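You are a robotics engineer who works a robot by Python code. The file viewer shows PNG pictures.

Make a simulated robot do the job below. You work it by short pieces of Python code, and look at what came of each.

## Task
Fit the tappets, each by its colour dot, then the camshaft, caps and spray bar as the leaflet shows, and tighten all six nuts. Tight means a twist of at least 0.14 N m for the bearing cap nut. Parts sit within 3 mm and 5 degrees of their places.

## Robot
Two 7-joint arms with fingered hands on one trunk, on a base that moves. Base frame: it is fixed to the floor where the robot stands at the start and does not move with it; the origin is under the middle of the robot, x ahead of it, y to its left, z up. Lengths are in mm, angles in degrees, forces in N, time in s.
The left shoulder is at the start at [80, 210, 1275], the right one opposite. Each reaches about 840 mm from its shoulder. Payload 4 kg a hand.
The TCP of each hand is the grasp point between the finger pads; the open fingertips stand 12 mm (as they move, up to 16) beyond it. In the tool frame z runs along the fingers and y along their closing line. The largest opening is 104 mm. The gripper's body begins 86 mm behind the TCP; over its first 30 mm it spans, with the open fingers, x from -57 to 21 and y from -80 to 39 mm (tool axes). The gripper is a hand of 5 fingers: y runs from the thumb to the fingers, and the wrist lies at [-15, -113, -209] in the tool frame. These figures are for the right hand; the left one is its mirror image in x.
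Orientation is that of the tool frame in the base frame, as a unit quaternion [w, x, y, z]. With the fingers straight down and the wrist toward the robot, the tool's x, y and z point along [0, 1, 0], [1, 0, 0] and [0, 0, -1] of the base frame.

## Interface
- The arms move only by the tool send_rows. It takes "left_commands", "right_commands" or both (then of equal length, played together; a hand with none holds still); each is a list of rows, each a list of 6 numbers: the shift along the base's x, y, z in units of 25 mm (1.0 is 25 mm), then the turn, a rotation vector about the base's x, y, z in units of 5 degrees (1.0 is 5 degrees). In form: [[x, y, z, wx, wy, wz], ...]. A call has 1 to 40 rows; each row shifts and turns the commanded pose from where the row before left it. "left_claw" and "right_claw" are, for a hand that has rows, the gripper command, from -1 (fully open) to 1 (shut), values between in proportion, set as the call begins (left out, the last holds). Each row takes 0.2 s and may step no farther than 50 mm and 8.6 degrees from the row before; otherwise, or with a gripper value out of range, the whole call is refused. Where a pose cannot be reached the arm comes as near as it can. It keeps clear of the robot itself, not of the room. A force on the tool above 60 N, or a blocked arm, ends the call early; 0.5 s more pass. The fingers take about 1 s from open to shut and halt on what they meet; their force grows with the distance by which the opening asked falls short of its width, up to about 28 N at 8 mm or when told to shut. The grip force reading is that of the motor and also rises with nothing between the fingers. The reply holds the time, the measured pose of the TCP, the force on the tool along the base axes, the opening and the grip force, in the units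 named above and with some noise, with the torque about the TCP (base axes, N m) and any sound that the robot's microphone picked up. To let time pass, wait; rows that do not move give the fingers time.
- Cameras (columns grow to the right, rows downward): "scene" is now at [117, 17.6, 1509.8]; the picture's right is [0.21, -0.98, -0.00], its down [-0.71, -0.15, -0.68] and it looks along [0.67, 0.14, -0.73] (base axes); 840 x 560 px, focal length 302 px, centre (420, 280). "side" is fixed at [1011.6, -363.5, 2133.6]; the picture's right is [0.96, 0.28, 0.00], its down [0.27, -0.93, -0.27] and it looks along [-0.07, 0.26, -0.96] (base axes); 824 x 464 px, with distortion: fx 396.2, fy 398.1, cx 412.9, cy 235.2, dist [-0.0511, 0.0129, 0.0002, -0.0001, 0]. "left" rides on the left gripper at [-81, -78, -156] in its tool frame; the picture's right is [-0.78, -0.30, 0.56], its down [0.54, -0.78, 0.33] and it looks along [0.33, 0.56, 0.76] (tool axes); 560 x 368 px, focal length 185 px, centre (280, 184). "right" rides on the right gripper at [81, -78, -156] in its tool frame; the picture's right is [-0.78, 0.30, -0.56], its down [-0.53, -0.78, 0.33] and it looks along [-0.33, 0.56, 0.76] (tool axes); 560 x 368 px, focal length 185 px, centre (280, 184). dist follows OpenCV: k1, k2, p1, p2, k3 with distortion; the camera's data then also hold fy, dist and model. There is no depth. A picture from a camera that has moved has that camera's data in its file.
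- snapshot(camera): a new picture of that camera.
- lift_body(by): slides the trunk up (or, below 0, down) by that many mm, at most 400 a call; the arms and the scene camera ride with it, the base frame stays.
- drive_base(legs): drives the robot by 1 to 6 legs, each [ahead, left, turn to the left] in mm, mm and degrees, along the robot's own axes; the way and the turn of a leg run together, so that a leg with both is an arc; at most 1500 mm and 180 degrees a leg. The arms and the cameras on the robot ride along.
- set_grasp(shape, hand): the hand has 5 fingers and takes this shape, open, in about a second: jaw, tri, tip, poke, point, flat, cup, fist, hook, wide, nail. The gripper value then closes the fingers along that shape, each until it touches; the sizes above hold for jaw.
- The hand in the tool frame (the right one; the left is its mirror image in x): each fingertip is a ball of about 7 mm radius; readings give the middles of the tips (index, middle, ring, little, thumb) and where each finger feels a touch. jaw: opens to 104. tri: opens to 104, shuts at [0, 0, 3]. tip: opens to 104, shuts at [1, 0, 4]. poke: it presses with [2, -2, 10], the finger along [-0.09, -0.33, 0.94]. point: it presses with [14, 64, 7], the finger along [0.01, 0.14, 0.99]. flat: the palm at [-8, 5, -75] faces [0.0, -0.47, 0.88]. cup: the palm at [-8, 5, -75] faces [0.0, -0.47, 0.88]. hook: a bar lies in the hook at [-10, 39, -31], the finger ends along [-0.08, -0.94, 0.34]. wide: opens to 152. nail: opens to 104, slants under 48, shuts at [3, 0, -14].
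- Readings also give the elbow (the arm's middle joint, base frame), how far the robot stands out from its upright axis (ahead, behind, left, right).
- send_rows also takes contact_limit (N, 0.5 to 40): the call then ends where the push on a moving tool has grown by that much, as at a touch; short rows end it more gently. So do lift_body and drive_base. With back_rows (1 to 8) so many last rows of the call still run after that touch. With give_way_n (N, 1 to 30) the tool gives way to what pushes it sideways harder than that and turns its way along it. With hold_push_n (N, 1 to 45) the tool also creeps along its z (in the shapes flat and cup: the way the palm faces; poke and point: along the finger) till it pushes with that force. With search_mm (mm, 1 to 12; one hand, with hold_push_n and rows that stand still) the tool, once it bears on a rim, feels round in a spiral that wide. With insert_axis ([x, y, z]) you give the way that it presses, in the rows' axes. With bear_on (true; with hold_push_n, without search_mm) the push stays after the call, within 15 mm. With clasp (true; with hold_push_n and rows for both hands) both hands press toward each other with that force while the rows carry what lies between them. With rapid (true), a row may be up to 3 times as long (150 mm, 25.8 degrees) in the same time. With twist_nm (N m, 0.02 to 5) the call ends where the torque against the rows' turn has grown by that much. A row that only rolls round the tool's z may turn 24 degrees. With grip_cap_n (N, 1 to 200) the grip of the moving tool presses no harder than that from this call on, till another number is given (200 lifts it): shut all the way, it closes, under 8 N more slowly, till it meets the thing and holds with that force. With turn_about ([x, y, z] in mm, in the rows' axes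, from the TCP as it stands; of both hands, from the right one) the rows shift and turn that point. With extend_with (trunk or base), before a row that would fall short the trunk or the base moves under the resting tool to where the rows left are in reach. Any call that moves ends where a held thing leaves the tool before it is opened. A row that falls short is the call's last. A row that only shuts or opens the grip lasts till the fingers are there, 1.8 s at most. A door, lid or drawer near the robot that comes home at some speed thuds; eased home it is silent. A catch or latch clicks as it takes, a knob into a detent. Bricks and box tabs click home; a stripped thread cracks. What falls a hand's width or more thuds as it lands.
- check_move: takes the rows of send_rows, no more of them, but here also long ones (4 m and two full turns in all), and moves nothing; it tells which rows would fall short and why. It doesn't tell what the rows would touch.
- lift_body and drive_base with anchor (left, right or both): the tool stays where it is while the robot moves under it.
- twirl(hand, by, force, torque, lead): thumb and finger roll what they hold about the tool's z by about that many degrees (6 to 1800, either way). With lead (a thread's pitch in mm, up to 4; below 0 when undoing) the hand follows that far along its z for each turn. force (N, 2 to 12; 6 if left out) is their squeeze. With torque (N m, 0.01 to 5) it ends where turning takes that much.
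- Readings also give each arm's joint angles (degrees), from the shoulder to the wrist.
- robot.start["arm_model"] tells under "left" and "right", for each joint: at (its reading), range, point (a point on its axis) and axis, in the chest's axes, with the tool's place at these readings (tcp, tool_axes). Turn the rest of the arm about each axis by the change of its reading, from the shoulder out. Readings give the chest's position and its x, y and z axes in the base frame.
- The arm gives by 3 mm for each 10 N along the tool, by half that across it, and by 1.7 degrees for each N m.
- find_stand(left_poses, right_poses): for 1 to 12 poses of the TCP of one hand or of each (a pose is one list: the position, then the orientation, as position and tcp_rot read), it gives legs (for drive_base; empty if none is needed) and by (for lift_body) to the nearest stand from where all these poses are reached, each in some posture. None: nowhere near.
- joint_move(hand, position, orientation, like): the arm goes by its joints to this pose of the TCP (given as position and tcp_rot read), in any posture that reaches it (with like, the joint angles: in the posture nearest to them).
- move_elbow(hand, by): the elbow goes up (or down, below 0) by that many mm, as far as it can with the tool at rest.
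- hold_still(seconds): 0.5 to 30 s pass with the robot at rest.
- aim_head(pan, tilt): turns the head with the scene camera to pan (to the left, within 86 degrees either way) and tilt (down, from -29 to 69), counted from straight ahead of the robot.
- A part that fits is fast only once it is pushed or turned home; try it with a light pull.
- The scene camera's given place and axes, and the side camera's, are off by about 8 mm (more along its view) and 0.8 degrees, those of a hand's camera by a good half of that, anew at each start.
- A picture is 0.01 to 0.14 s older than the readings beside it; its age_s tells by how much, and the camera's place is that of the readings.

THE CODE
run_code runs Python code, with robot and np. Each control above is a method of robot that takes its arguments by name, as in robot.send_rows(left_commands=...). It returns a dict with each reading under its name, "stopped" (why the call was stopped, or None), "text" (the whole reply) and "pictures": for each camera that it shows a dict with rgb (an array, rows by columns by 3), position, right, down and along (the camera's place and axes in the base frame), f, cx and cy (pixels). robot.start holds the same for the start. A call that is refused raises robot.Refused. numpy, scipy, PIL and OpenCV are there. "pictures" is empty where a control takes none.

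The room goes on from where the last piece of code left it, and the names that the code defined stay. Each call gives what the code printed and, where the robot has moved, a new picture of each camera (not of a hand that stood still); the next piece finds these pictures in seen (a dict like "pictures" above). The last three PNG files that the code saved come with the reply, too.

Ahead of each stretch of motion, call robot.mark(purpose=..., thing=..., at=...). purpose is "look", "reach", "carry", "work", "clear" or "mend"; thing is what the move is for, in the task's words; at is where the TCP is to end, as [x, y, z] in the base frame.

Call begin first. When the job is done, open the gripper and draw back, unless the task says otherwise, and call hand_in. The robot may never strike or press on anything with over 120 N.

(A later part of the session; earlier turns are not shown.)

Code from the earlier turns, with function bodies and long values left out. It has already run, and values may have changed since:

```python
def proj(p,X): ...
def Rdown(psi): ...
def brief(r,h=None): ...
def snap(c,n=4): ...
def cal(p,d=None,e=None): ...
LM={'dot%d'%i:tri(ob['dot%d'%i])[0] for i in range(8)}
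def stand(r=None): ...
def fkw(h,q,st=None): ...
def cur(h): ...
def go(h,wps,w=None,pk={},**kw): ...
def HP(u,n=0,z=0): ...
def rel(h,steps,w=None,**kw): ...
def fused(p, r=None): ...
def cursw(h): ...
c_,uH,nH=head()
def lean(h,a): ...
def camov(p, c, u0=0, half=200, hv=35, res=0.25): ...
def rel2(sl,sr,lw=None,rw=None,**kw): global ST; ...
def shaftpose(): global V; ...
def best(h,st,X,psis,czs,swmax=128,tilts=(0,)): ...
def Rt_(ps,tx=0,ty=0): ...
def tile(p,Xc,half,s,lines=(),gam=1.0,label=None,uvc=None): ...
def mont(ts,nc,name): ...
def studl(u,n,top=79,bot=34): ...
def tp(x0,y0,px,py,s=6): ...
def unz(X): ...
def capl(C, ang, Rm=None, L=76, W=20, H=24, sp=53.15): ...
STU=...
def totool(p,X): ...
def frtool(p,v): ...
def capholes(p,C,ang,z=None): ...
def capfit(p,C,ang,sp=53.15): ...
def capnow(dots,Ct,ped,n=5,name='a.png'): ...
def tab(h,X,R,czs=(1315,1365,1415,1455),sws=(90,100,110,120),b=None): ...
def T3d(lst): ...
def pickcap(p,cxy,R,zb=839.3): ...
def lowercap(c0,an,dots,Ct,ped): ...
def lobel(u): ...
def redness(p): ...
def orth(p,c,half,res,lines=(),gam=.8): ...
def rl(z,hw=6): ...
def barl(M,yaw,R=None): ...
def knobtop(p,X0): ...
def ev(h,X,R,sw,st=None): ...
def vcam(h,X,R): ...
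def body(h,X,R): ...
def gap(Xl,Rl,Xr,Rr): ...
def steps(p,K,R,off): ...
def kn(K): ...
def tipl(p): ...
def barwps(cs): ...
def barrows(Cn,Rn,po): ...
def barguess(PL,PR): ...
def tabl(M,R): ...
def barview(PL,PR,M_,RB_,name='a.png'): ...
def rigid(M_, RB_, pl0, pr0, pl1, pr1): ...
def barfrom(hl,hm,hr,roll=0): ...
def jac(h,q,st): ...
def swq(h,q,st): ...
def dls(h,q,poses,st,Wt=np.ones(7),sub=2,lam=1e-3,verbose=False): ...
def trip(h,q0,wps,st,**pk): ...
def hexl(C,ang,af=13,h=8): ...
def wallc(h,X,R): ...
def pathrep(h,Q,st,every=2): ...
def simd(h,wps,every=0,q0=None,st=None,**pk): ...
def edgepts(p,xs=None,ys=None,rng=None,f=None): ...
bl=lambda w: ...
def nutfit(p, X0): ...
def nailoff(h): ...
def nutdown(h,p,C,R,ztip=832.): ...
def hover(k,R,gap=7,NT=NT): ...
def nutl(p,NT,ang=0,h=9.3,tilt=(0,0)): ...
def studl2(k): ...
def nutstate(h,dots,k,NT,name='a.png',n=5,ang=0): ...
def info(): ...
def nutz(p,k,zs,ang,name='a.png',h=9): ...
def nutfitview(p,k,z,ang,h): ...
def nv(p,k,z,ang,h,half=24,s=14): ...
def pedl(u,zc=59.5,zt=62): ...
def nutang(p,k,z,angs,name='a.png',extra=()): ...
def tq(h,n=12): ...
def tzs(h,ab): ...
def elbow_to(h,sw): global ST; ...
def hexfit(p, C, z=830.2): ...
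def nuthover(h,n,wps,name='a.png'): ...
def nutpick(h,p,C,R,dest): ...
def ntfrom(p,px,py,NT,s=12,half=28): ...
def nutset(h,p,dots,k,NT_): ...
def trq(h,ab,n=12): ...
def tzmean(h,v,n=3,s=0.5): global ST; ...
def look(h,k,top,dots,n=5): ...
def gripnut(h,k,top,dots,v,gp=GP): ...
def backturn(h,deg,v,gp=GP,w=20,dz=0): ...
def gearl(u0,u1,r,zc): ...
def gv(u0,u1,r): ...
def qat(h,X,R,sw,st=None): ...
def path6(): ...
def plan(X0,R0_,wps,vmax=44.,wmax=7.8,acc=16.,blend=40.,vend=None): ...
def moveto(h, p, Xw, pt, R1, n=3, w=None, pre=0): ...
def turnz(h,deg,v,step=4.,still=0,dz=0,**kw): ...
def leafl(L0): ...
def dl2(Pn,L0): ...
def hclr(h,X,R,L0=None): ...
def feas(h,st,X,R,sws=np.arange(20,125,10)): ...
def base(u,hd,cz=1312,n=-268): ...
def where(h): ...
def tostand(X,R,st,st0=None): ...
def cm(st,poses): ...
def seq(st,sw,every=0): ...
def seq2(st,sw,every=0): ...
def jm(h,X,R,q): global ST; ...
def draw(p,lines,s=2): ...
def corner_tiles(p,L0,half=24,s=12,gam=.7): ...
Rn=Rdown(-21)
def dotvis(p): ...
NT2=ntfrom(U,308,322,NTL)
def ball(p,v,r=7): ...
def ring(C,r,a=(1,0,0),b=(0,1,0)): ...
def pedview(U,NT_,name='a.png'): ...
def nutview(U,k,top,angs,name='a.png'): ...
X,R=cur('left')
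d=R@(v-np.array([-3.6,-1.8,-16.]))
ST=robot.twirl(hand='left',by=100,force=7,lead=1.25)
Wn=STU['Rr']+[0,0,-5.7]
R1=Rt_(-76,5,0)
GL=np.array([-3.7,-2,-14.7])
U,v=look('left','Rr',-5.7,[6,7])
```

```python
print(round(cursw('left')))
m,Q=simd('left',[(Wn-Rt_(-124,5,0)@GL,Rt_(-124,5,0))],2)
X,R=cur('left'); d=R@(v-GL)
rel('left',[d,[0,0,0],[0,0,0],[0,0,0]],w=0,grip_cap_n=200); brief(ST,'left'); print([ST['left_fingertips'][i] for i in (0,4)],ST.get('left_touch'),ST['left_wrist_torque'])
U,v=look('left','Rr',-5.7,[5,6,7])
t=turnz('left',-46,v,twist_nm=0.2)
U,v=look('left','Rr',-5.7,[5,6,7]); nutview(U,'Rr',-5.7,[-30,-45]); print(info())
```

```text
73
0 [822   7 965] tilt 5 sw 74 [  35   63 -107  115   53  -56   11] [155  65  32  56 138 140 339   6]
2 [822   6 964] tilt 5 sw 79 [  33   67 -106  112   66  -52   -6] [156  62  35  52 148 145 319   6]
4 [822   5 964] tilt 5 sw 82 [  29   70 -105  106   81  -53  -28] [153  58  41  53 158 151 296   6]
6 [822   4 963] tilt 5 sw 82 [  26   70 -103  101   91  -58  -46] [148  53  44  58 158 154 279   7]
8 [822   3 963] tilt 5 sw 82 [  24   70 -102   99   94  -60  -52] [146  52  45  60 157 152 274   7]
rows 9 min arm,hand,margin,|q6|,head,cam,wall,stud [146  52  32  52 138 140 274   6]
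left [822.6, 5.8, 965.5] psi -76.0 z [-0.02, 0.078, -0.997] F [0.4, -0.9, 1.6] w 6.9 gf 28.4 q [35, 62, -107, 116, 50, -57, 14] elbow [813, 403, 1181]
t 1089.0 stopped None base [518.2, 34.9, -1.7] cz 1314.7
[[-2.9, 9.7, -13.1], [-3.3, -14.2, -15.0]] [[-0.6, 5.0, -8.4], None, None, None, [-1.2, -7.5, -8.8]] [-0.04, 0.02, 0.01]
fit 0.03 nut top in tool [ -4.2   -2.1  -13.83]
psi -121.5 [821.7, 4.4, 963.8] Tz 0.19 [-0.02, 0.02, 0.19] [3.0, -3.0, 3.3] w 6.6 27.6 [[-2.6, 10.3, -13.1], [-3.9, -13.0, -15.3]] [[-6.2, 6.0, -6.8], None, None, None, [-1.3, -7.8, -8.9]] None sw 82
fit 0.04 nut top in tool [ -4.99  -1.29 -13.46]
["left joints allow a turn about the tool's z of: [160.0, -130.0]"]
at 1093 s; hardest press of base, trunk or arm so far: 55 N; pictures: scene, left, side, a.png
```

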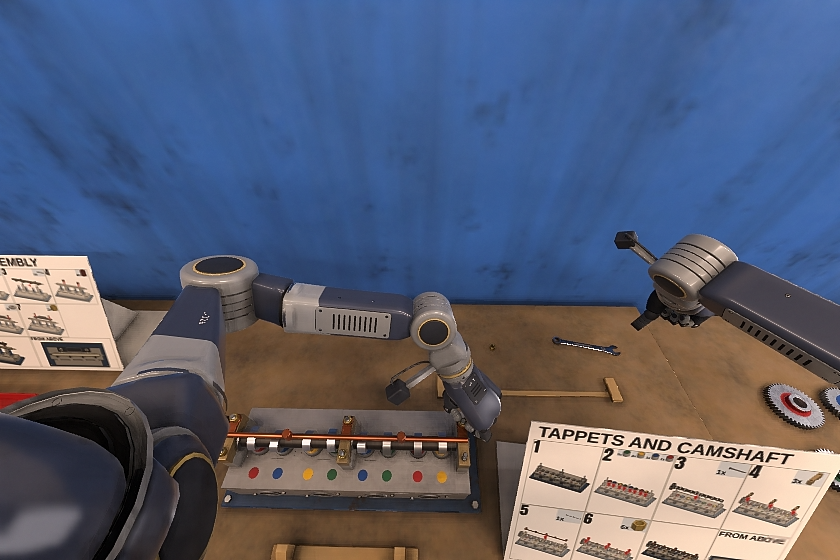

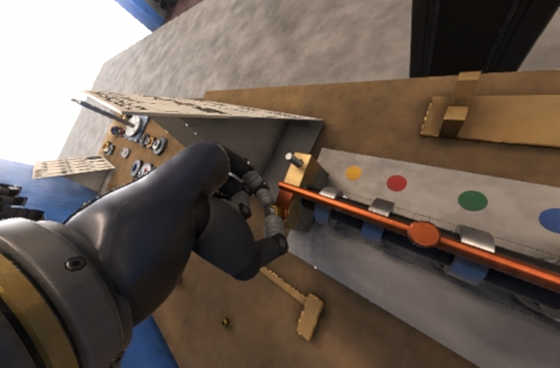

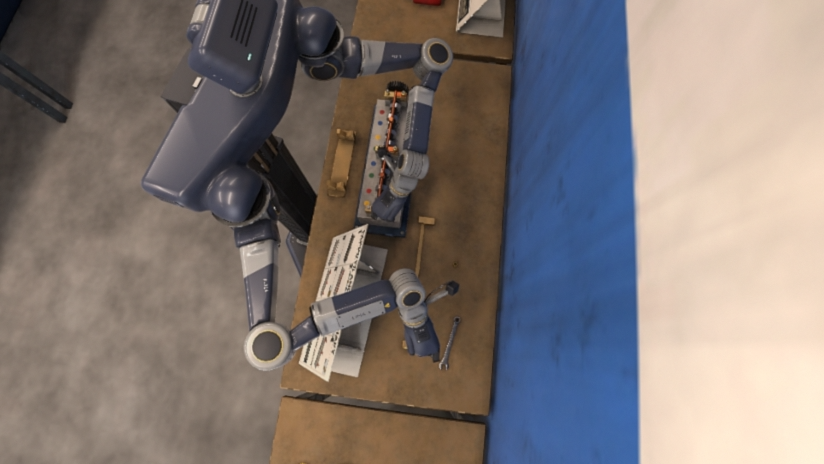

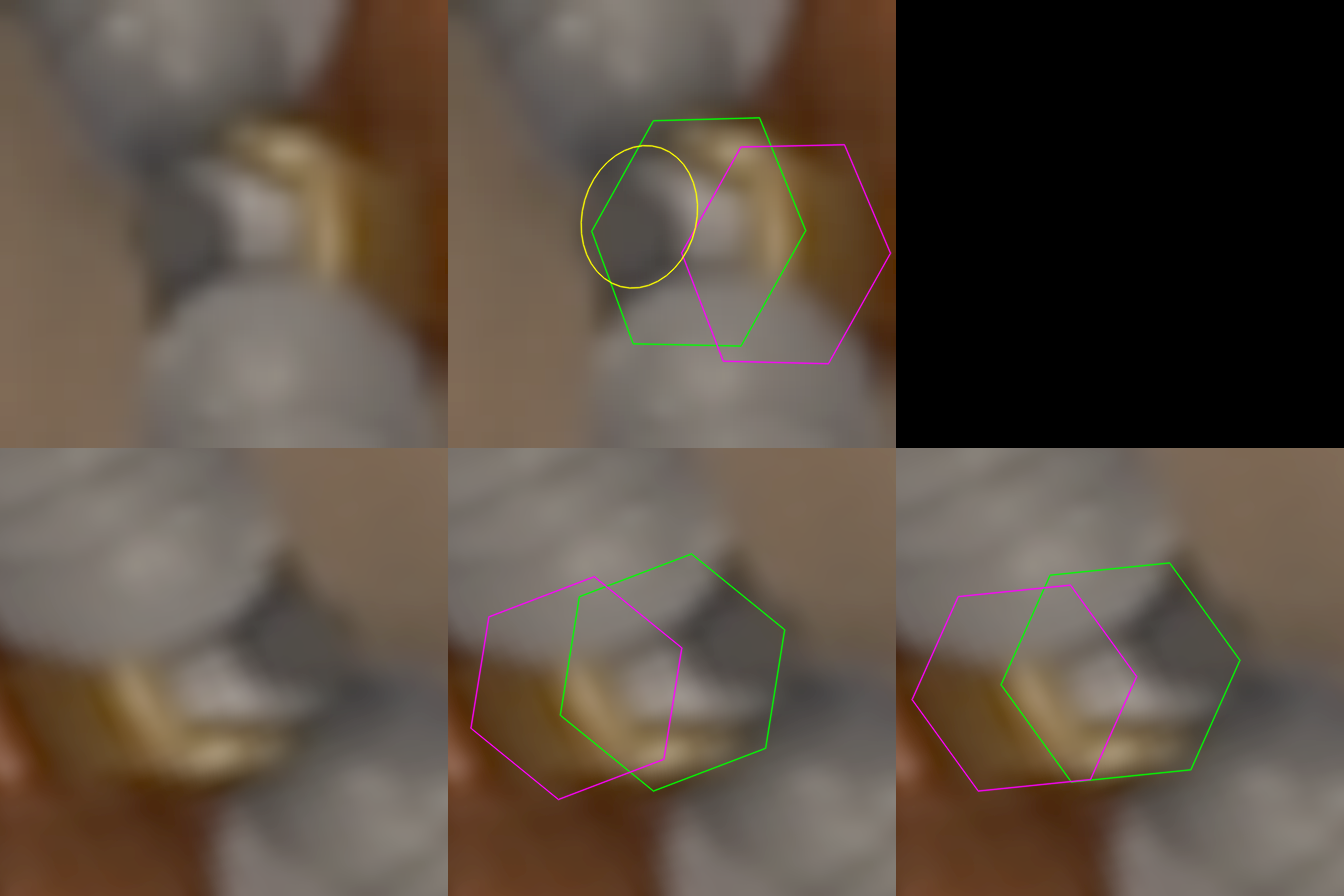

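```python
t=turnz('left',-8,v,step=4,still=3,dz=.5)
U,v=look('left','Rr',-5.7,[5,6,7]); nutview(U,'Rr',-5.7,[-45,-55]); print(info())
```

```text
psi -129.6 [821.4, 3.9, 963.8] Tz 0.211 [-0.04, -0.02, 0.2] [3.3, 0.0, 4.0] w 6.5 27.8 [[-3.3, 9.7, -13.2], [-3.9, -13.0, -15.3]] [[-6.4, 5.3, -7.7], None, None, None, [-2.0, -8.1, -9.0]] None sw 83
fit 0.02 nut top in tool [ -4.87  -0.79 -13.29]
["left joints allow a turn about the tool's z of: [150.0, -140.0]"]
at 1094 s; hardest press of base, trunk or arm so far: 55 N; pictures: scene, left, side, a.png
```

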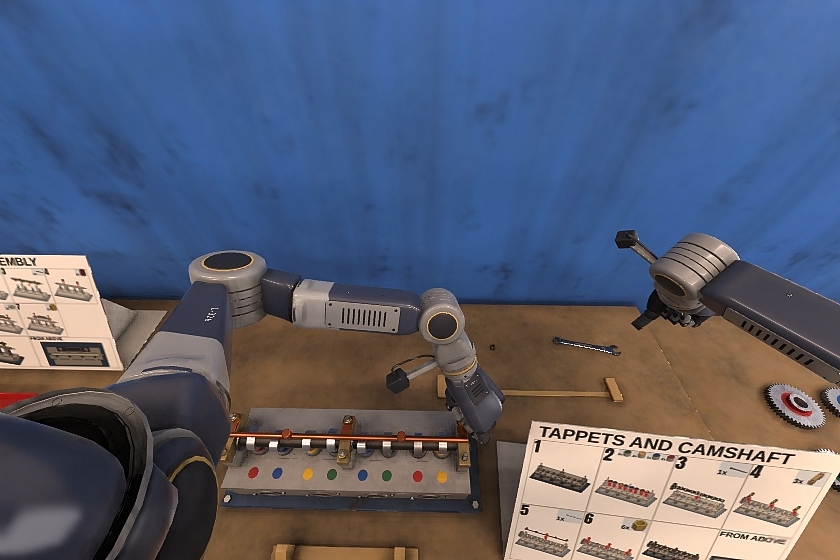

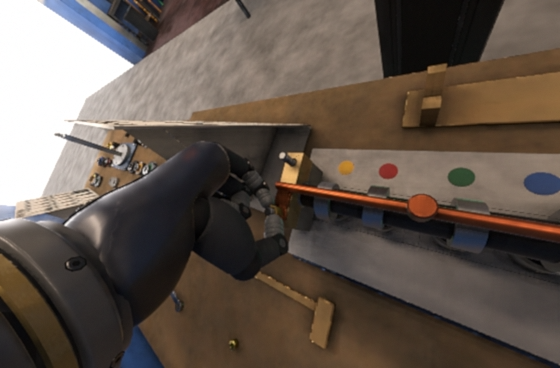

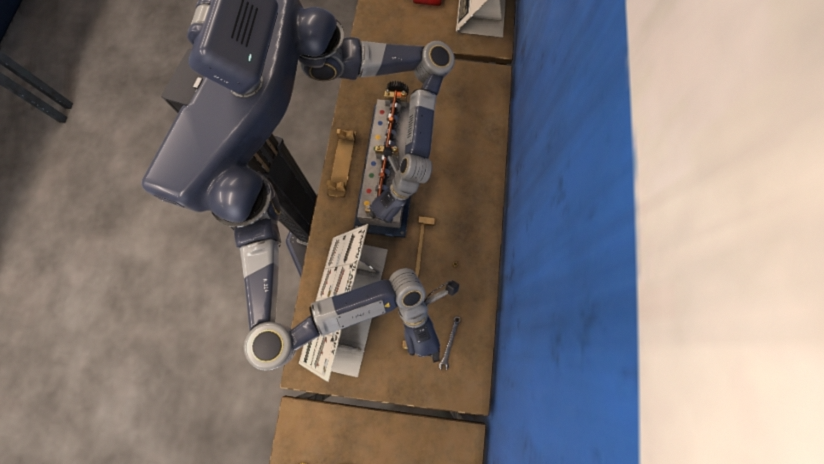

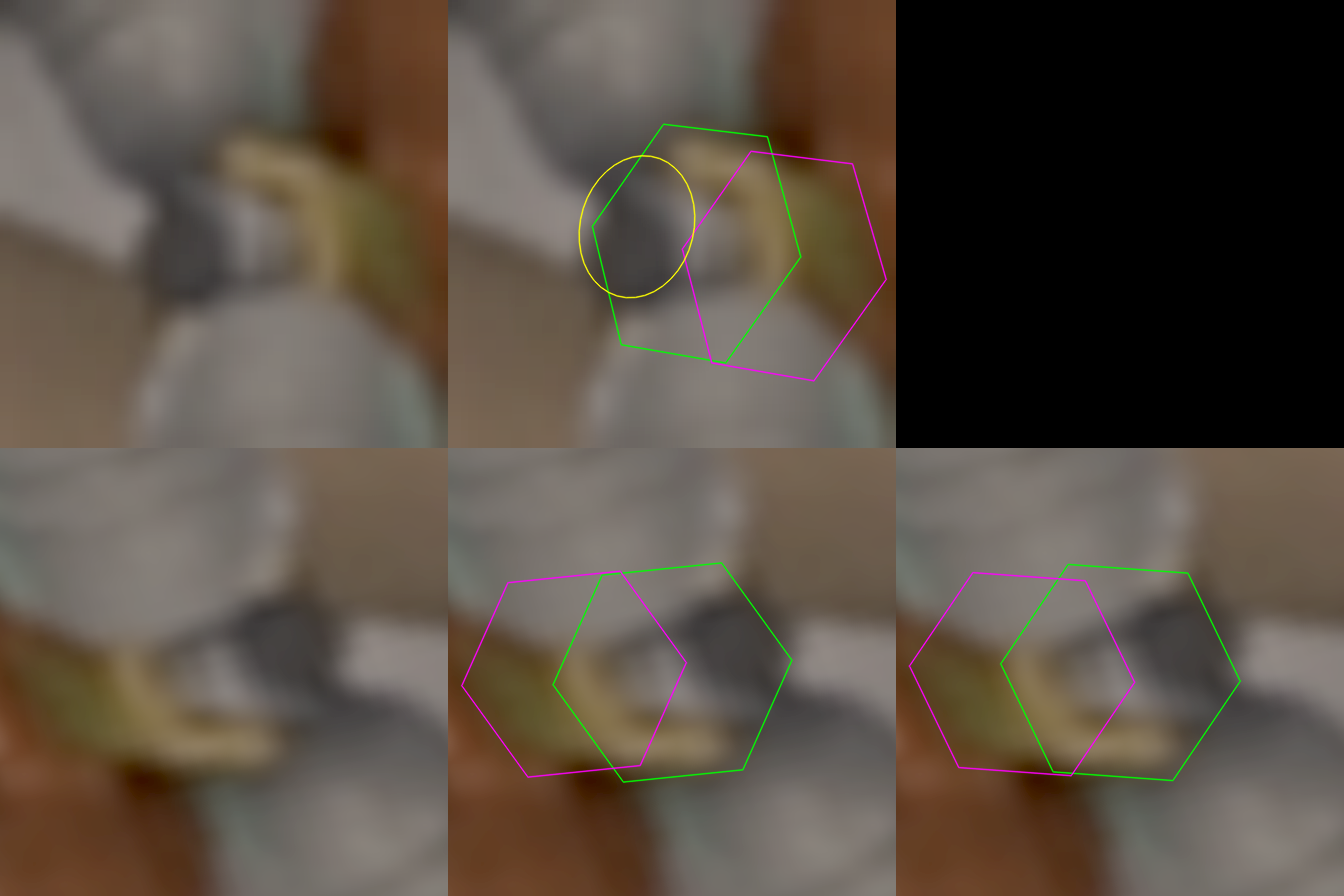

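```python
X,R=cur('left'); Xh=LM['N1']+[0,0,26]
wps=[(X+[0,0,32],R,16),(HP(-205,150,112),Rdown(-70),70),(Xh+[0,0,30],Rn,30)]
m,Q=simd('left',wps,2)
print(min(hclr('left',*fkw('left',q,stand())[:2])[0] for q in Q))
RPf=Rdown(-78); Xf=hover('Rf',RPf,6,NT2); print(Xf,unz(Xf),hclr('left',Xf,RPf))
q0=qat('left',LM['N1']+[0,0,4],Rn,swq('left',Q[-1],stand()))
wpf=[(HP(-280,235,15),Rdown(-28),60),(HP(-200,110,112),Rdown(-52),60),(Xf+[0,0,30]+nH*12,RPf,16),(Xf,RPf)]
m,Q2=simd('left',wpf,1,q0=q0); print([hclr('left',*fkw('left',q,stand())[:2])[0] for q in Q2])
```

```text
0 [822   4 977] tilt 4 sw 83 [  23   72 -101   99   98  -63  -58] [153  48  46  63 170 161 267   8]
2 [841   8 999] tilt 4 sw 83 [ 27  74 -99 100  98 -61 -50] [180  61  47  61 197 179 256  26]
4 [ 871   14 1004] tilt 3 sw 84 [ 31  75 -99 101  94 -56 -39] [202  88  46  56 200 184 245  56]
6 [ 900   20 1010] tilt 2 sw 85 [ 35  76 -99 102  88 -51 -25] [219 114  45  51 204 185 239  86]
8 [ 930   24 1013] tilt 0 sw 85 [  36   77 -100  102   79  -47   -8] [226 138  45  47 206 180 232 116]
10 [966  10 992] tilt 0 sw 84 [  32   74 -101   98   65  -46   13] [205 118  46  46 192 150 198 147]
12 [1006  -18  952] tilt 0 sw 80 [ 22  68 -99  87  48 -48  33] [166  78  48  48 162 121 158 189]
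14 [1047  -47  913] tilt 0 sw 77 [ 11  62 -95  73  37 -50  49] [139  97  52  50 134 135 119 235]
16 [1072  -64  888] tilt 0 sw 76 [  2  61 -92  61  33 -50  58] [134 127  55  50 124 164  97 267]
17 [1075  -67  885] tilt 0 sw 76 [  1  60 -91  59  32 -50  59] [134 132  56  50 123 169  94 271]
rows 18 min arm,hand,margin,|q6|,head,cam,wall,stud [134  48  44  46 123 121  94   8]
39
[771.05906035  -3.0649585  981.85083376] [-208.89  -22.72   77.1 ] (24, np.int64(4))
0 [1071  -63  843] tilt 0 sw 75 [ -1  56 -92  54  29 -44  59] [137 139  52  44  98 152  97 278]
1 [1061  -54  866] tilt 0 sw 75 [  4  58 -93  62  30 -48  57] [132 124  54  48 106 140 106 259]
2 [1042  -39  901] tilt 0 sw 74 [ 12  60 -95  73  32 -52  55] [130  96  52  52 119 128 122 231]
3 [1017  -24  932] tilt 0 sw 75 [ 18  62 -97  84  34 -55  51] [135  70  50  55 134 120 146 200]
4 [984 -10 957] tilt 0 sw 76 [ 24  64 -99  95  37 -56  47] [146  58  48  56 149 119 176 166]
5 [951   5 981] tilt 0 sw 77 [  30   67 -100  104   41  -57   43] [163  72  43  57 161 132 208 132]
6 [ 917   18 1003] tilt 0 sw 79 [  35   70 -101  112   45  -57   39] [183 102  35  57 174 157 242 100]
7 [ 879   21 1015] tilt 0 sw 80 [  37   72 -102  118   48  -56   35] [194 100  29  56 181 172 281  68]
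8 [ 844   13 1014] tilt 0 sw 81 [  37   72 -105  122   49  -55   31] [191  79  25  55 180 177 320  39]
9 [ 809    5 1013] tilt 0 sw 81 [  35   72 -107  125   49  -54   28] [186  62  22  54 178 185 355  30]
10 [ 783   -1 1007] tilt 0 sw 81 [  33   71 -109  126   48  -53   27] [181  54  21  53 172 187 379  27]
11 [774  -3 989] tilt 0 sw 79 [  33   68 -113  125   43  -52   28] [171  53  22  52 155 175 388   7]
12 [771  -3 982] tilt 0 sw 78 [  33   67 -114  125   41  -52   28] [168  53  22  52 149 171 390   4]
rows 13 min arm,hand,margin,|q6|,head,cam,wall,stud [130  53  21  44  98 119  97   4]
[138, 126, 98, 72, 60, 74, 104, 101, 67, 39, 24, 24, 24]
at 1094 s; hardest press of base, trunk or arm so far: 55 N; pictures: none, as the robot has not moved
```

```python
X,R=cur('left')
robot.mark(purpose='clear',thing='bearing cap nut',at=[float(x) for x in X+[0,0,32]])
rel('left',[[0,0,0]]*2,w=23); print(ST['left_force'],ST.get('left_touch'),ST['left_grip_width'])
UR,v=look('left','Rr',-5.7,[5,6,7]); nutview(UR,'Rr',-5.7,[-53,-43],'b.png')
p,C=nuthover('left','N1',wps)
```

```text
[-0.2, 0.5, 0.0] None 23.2
fit 0.02 nut top in tool [ -4.69  -0.58 -13.69]
left [1073.8, -68.7, 883.5] psi -22.0 z [-0.014, 0.003, -1.0] F [0.0, -0.1, 1.3] w 23.2 gf 0.0 q [1, 60, -91, 59, 34, -50, 57] elbow [864, 260, 1166]
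t 1100.9 stopped None base [518.1, 34.9, -1.7] cz 1315.3
sw 75 []
[1074.9  -67.9  830.2] [-0.2 -1.1  1.2]
at 1101 s; hardest press of base, trunk or arm so far: 55 N; pictures: scene, left, side, b.png, a.png
```

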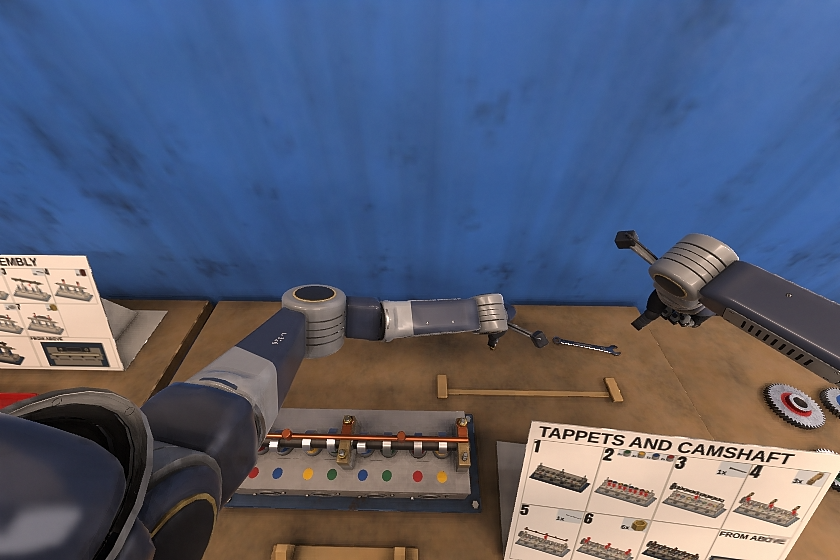

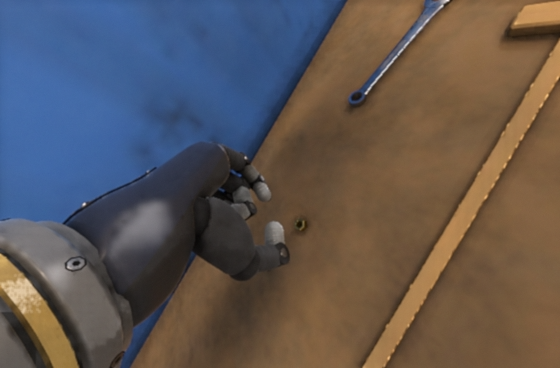

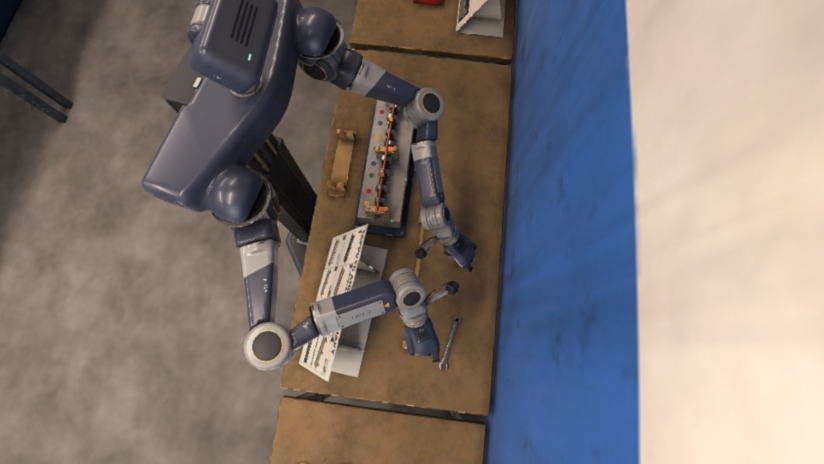

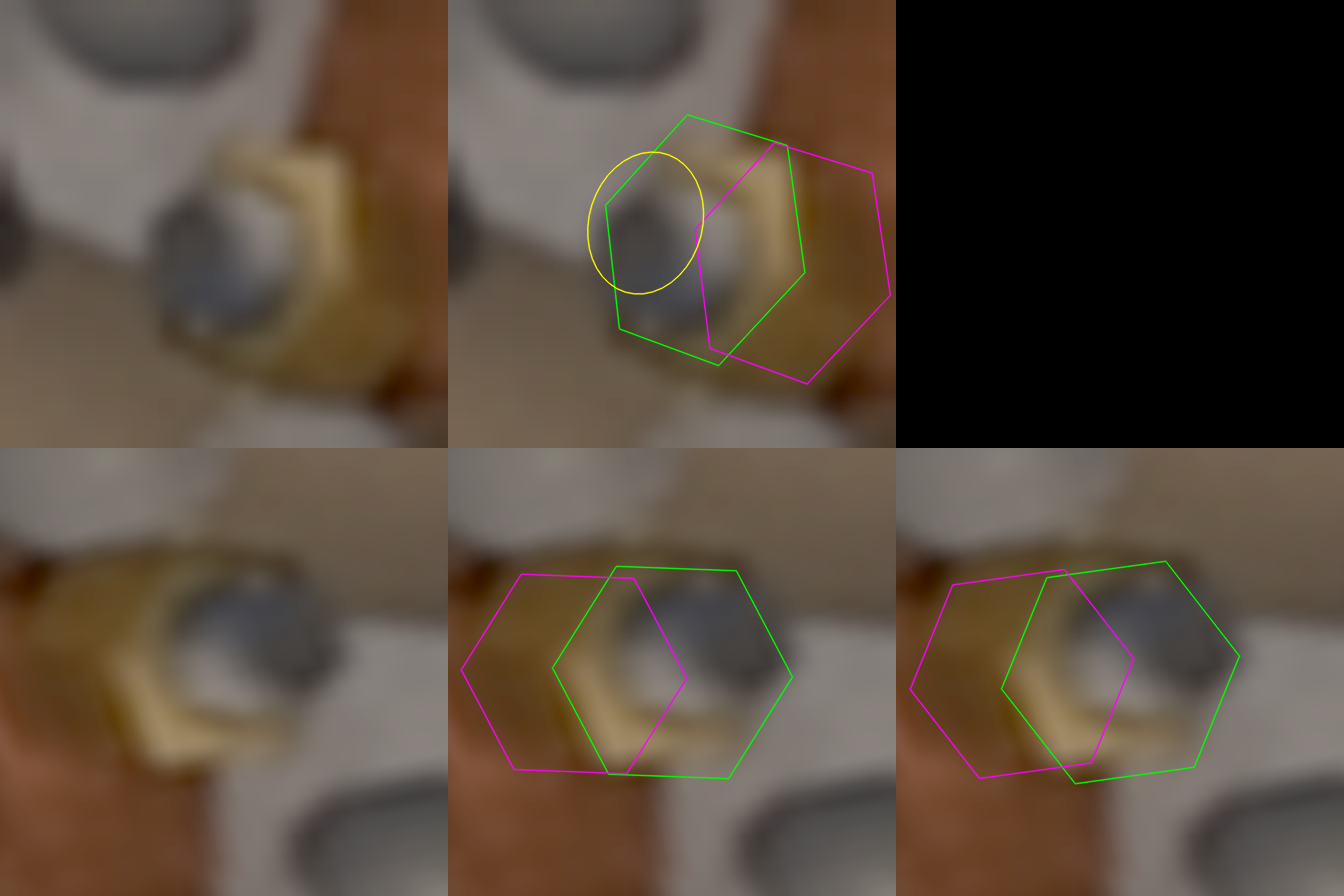

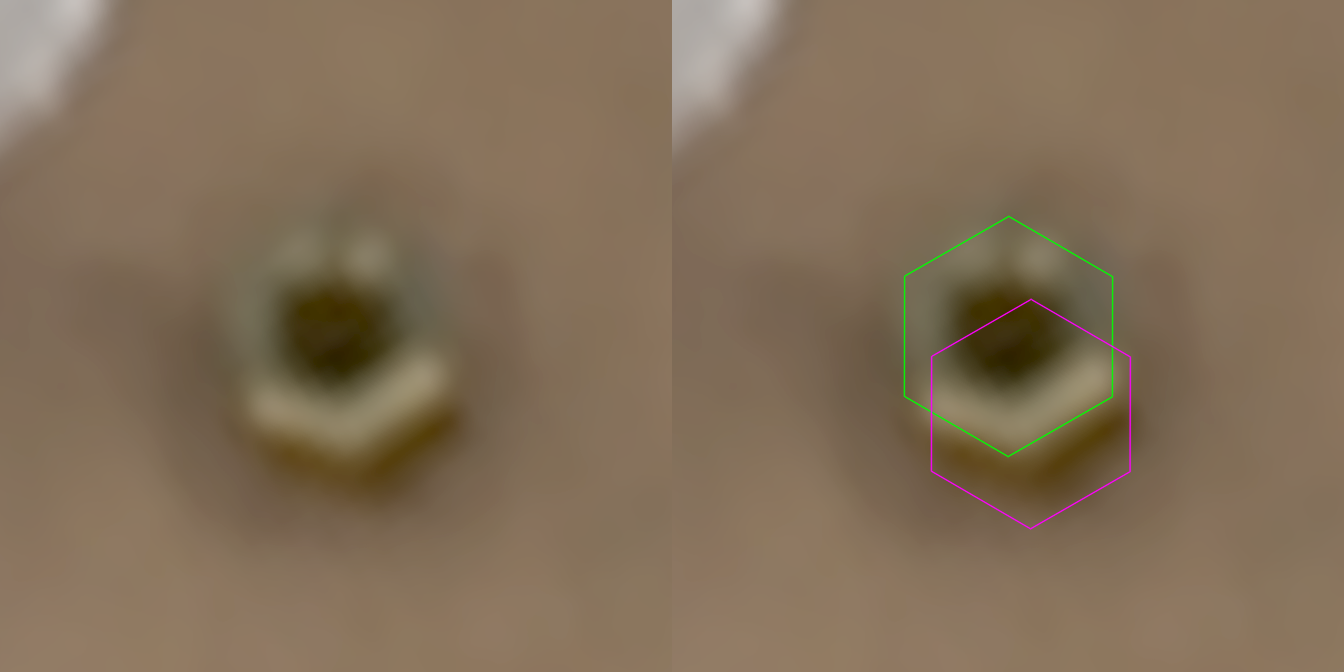

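```python
Rn1=Rdown(-19)
G2=nutpick('left',p,C+Rn1@np.array([-1.2,0,0]),Rn1,'Rf')
```

```text
[  1.6   2.  -68. ] [ 0.01 -0.73  3.01]
left [1075.5, -65.7, 816.7] psi -19.2 z [0.004, 0.008, -1.0] F [0.0, -0.1, -0.1] w 23.2 gf 0.0 q [-5, 55, -92, 47, 27, -42, 63] elbow [847, 231, 1142]
t 1102.1 stopped None base [518.2, 34.9, -1.7] cz 1313.7
left [1076.9, -65.6, 813.1] psi -19.4 z [0.005, 0.003, -1.0] F [0.8, -0.3, 3.5] w 23.3 gf 0.0 q [-5, 54, -92, 46, 27, -41, 63] elbow [845, 233, 1141]
t 1103.5 stopped None base [518.2, 34.9, -1.7] cz 1313.7
[[-1.9, 17.7, -14.3], [-2.0, -20.4, -14.6]] [[-6.0, 14.3, -6.7], None, None, None, [-2.0, -19.9, -7.1]]
nut in tool [ -2.8  -0.7 -17.3]
left [1077.2, -65.7, 813.4] psi -19.2 z [0.005, 0.003, -1.0] F [0.6, -1.1, 2.2] w 11.0 gf 4.9 q [-5, 54, -92, 46, 27, -41, 63] elbow [845, 233, 1141]
t 1104.4 stopped None base [518.2, 34.9, -1.7] cz 1313.7
left [1073.7, -66.7, 833.4] psi -19.2 z [0.003, 0.007, -1.0] F [0.2, -0.5, -0.2] w 9.0 gf 4.8 q [-3, 56, -91, 51, 27, -45, 62] elbow [851, 241, 1145]
t 1105.5 stopped None base [518.1, 34.9, -1.7] cz 1313.7
[[-3.7, 10.7, -13.9], [-1.9, -14.4, -15.1]] [[-3.7, 5.5, -12.3], None, None, None, [-1.9, -6.5, -14.1]]
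at 1106 s; hardest press of base, trunk or arm so far: 55 N; pictures: scene, left, side, a.png
```

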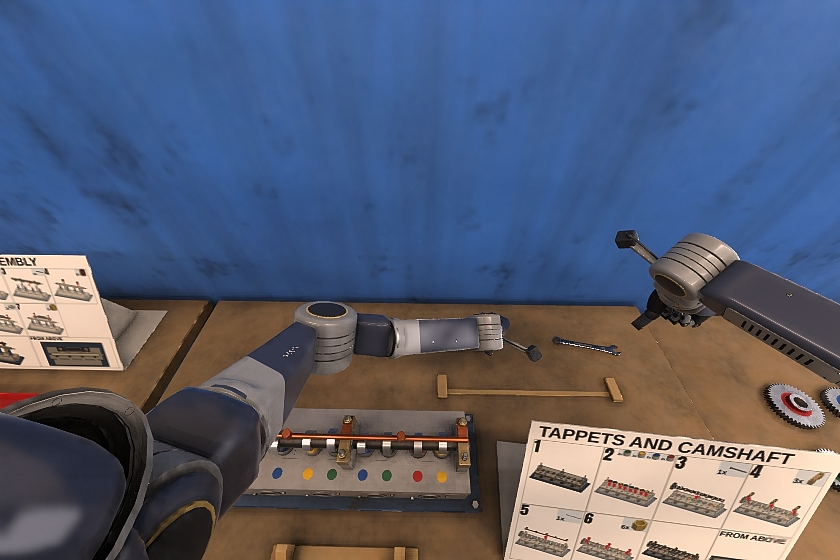

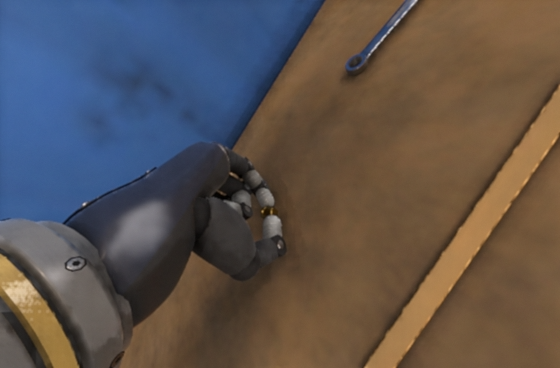

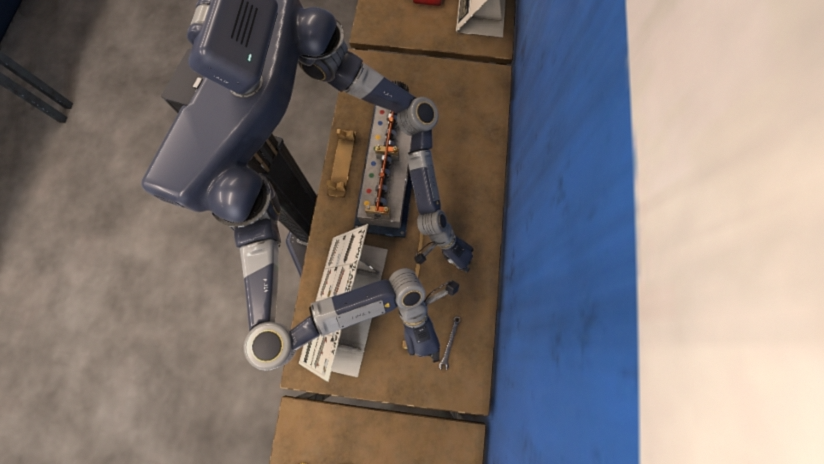

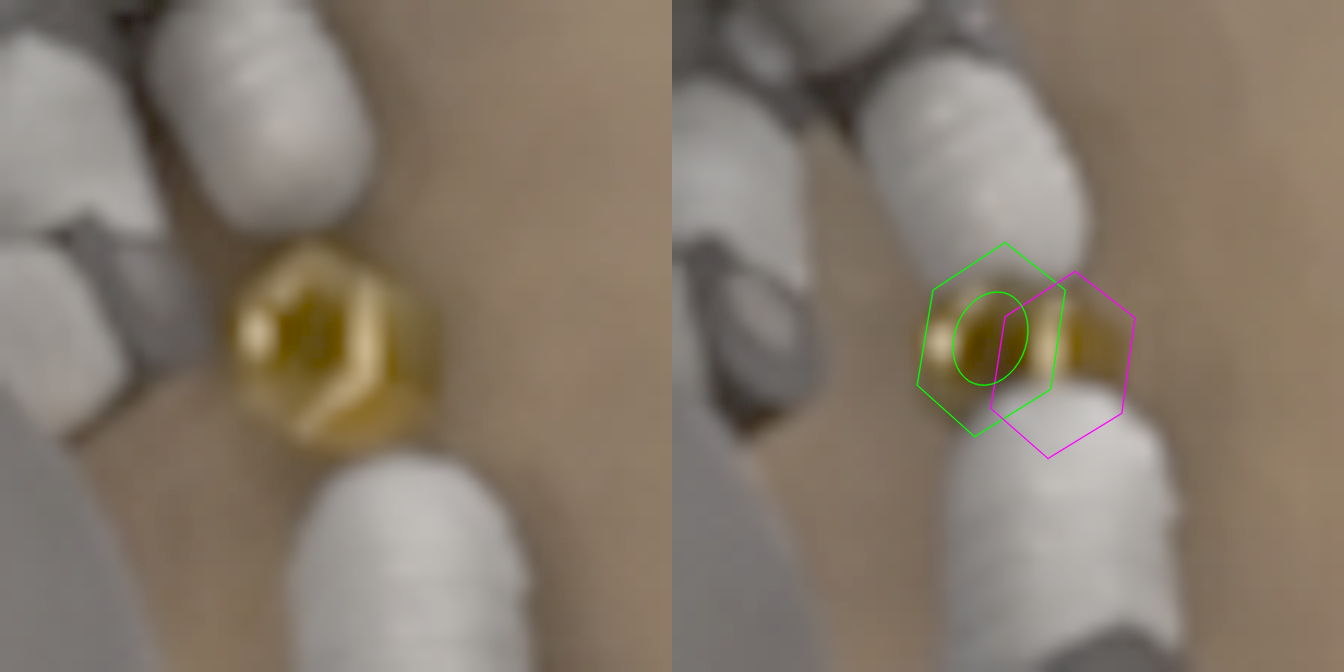

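```python
NT3=np.array([-2.4,-1.2,-17.2]); RPf=Rdown(-80); Xf=hover('Rf',RPf,6,NT3)
wpf=[(HP(-275,235,18),Rdown(-27),60),(HP(-198,110,112),Rdown(-54),60),(Xf+[0,0,30]+nH*12,RPf,16),(Xf,RPf)]
m,Q2=simd('left',wpf,0); hc=[hclr('left',*fkw('left',q,stand())[:2])[0] for q in Q2]; print(hc)
assert min(hc)>18
robot.mark(purpose='carry',thing='bearing cap nut',at=[float(x) for x in Xf])
go('left',wpf); print('sw',round(cursw('left')),ST.get('left_touch'))
U=snap('left',3); print({i:np.round(proj(cal(fused(U)),LM['dot%d'%i])[0]).astype(int).tolist() for i in (4,5,6,7)})
```

```text
rows 13 min arm,hand,margin,|q6|,head,cam,wall,stud [128  52  21  46  94 119  98   3]
[133, 126, 99, 74, 63, 79, 110, 102, 66, 38, 23, 23, 23]
left [771.6, -4.5, 982.2] psi -79.7 z [-0.002, -0.002, -1.0] F [-0.1, -0.2, 0.0] w 9.0 gf 5.3 q [33, 67, -113, 125, 43, -51, 26] elbow [830, 404, 1203]
t 1108.5 stopped None base [518.2, 34.9, -1.7] cz 1313.5
sw 78 [[-2.6, 4.5, -12.1], None, None, None, [-1.9, -8.8, -14.2]]
{4: [425, 443], 5: [390, 364], 6: [357, 292], 7: [338, 250]}
at 1109 s; hardest press of base, trunk or arm so far: 55 N; pictures: scene, left, side
```

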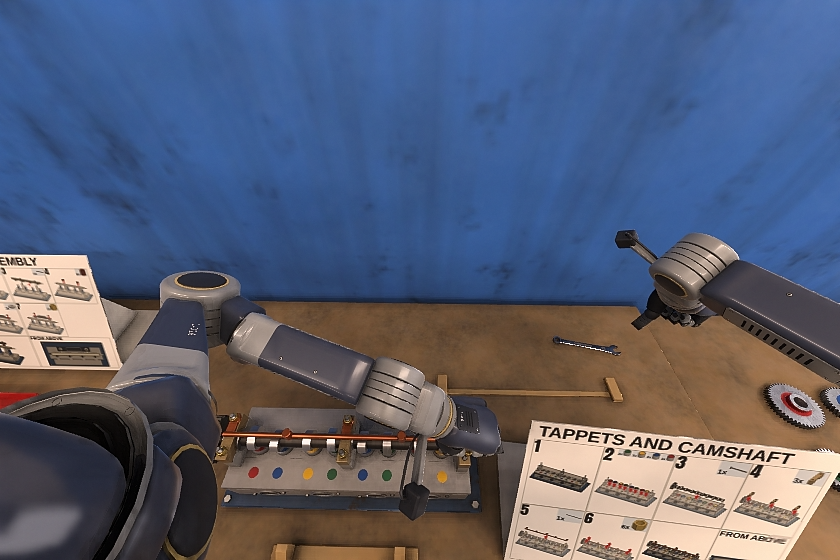

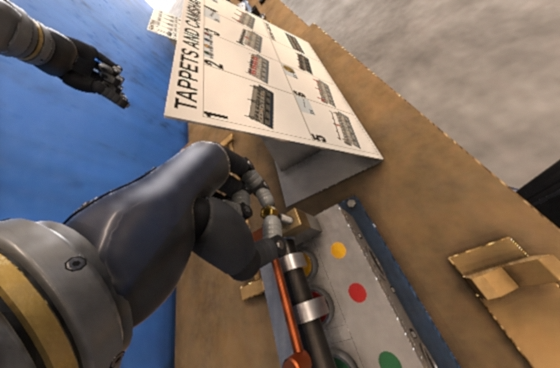

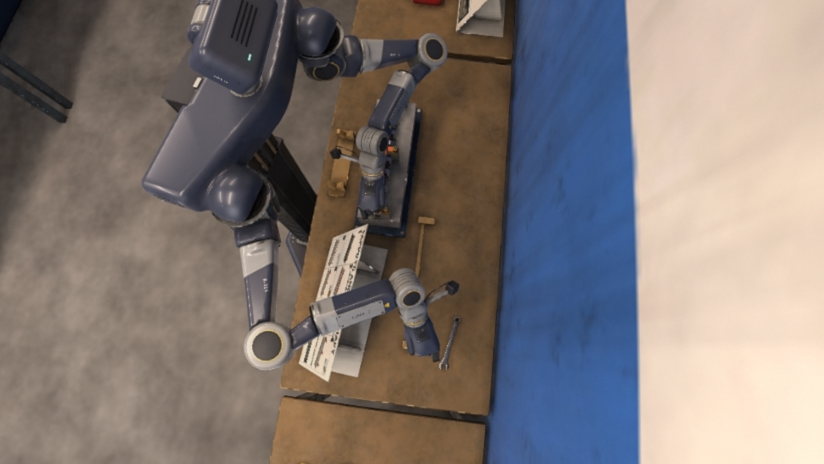

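```python
U,d=nutstate('left',[6,7],'Rf',NT3)
def studview(U,k,NT_,foot,name='b.png'):
    L=[(ring(STU[k]+[0,0,foot],4),(0,255,255)),(ring(STU[k],4),(255,255,0))]+nutl(U,NT_)
    mont([tile(U,STU[k]+[0,0,-3],24,15,l,.6) for l in ([],L)],2,name)
studview(U,'Rf',NT3,-19.3)
```

```text
0.01 nut top over the stud top (u,n,z) [-2.41  1.96 15.58] tilt [-0.1 -0. ]
at 1109 s; hardest press of base, trunk or arm so far: 55 N; pictures: a.png, b.png
```

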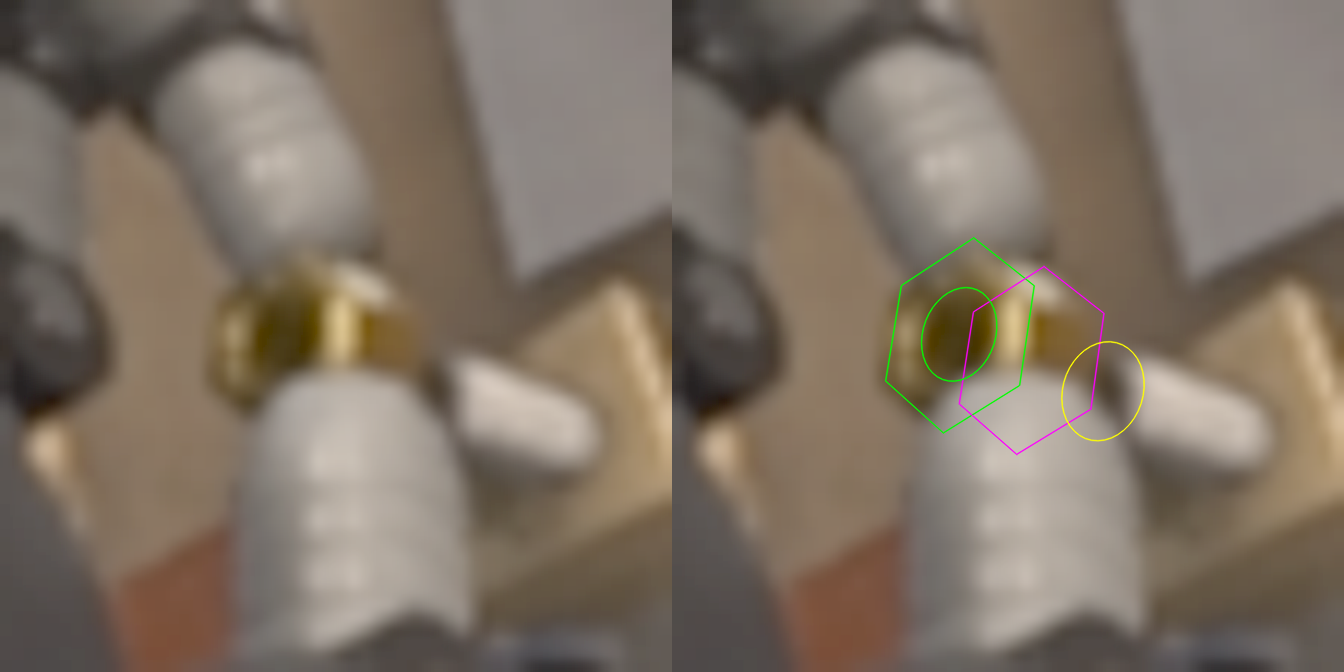

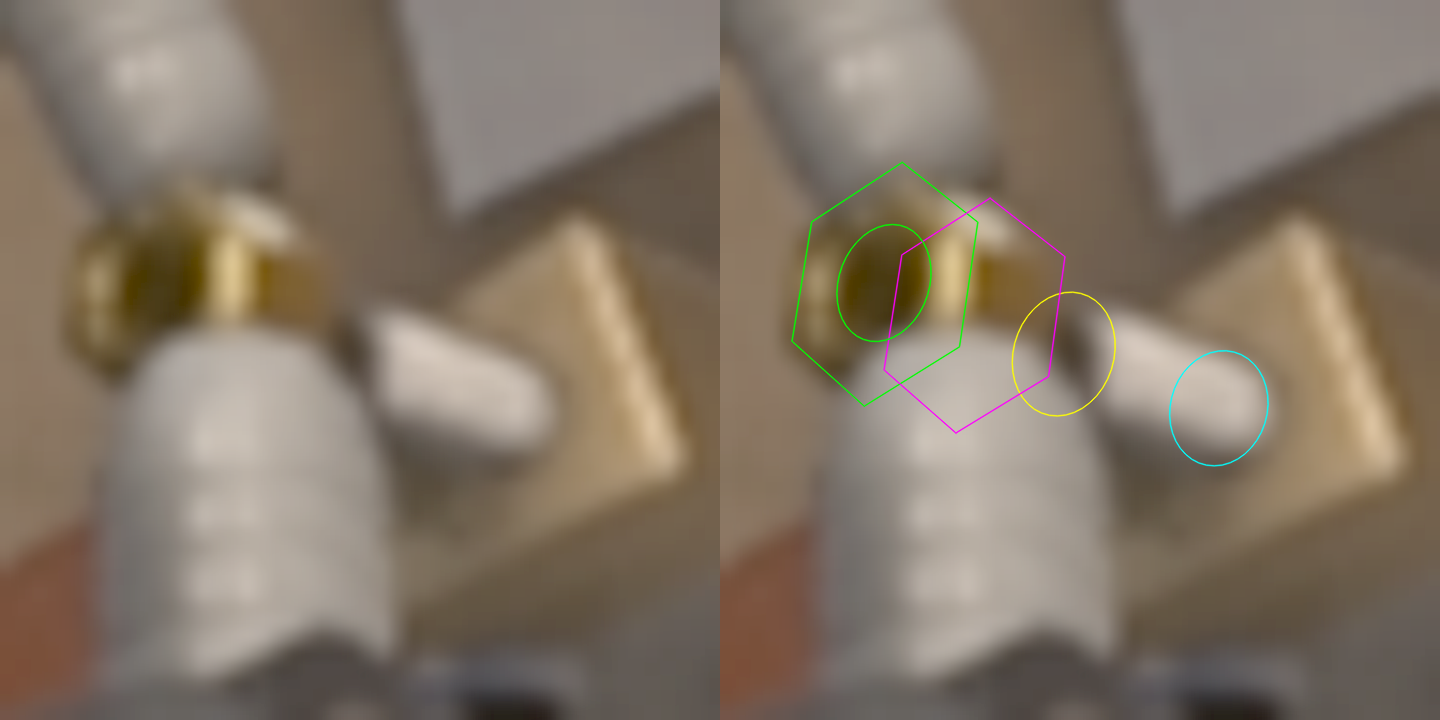

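```python
NT3=ntfrom(U,285,333,NT3); print(NT3)
STU['Rf']=STU['Rf']+nH*.3-uH*.2
U,ok=nutset('left',U,[6,7],'Rf',NT3); print(ok)
studview(U,'Rf',NT3,-19.3)
```

```text
[ -2.30450107  -1.09436687 -17.2       ]
0.02 nut top over the stud top (u,n,z) [ 1.09  0.38 10.32] tilt [-0.1 -0. ]
left [768.1, -1.6, 971.7] psi -79.7 z [-0.002, -0.002, -1.0] F [0.5, 0.3, 0.2] w 9.2 gf 5.2 q [34, 65, -116, 124, 40, -50, 25] elbow [826, 408, 1197]
t 1110.9 stopped None base [518.2, 34.9, -1.7] cz 1313.5
[[-2.4, 5.1, -12.1], None, None, None, [-2.0, -8.5, -13.9]]
0.02 nut top over the stud top (u,n,z) [ 0.11 -0.35  4.65] tilt [-0.1 -0.1]
True
at 1111 s; hardest press of base, trunk or arm so far: 55 N; pictures: scene, left, side, a.png, b.png
```

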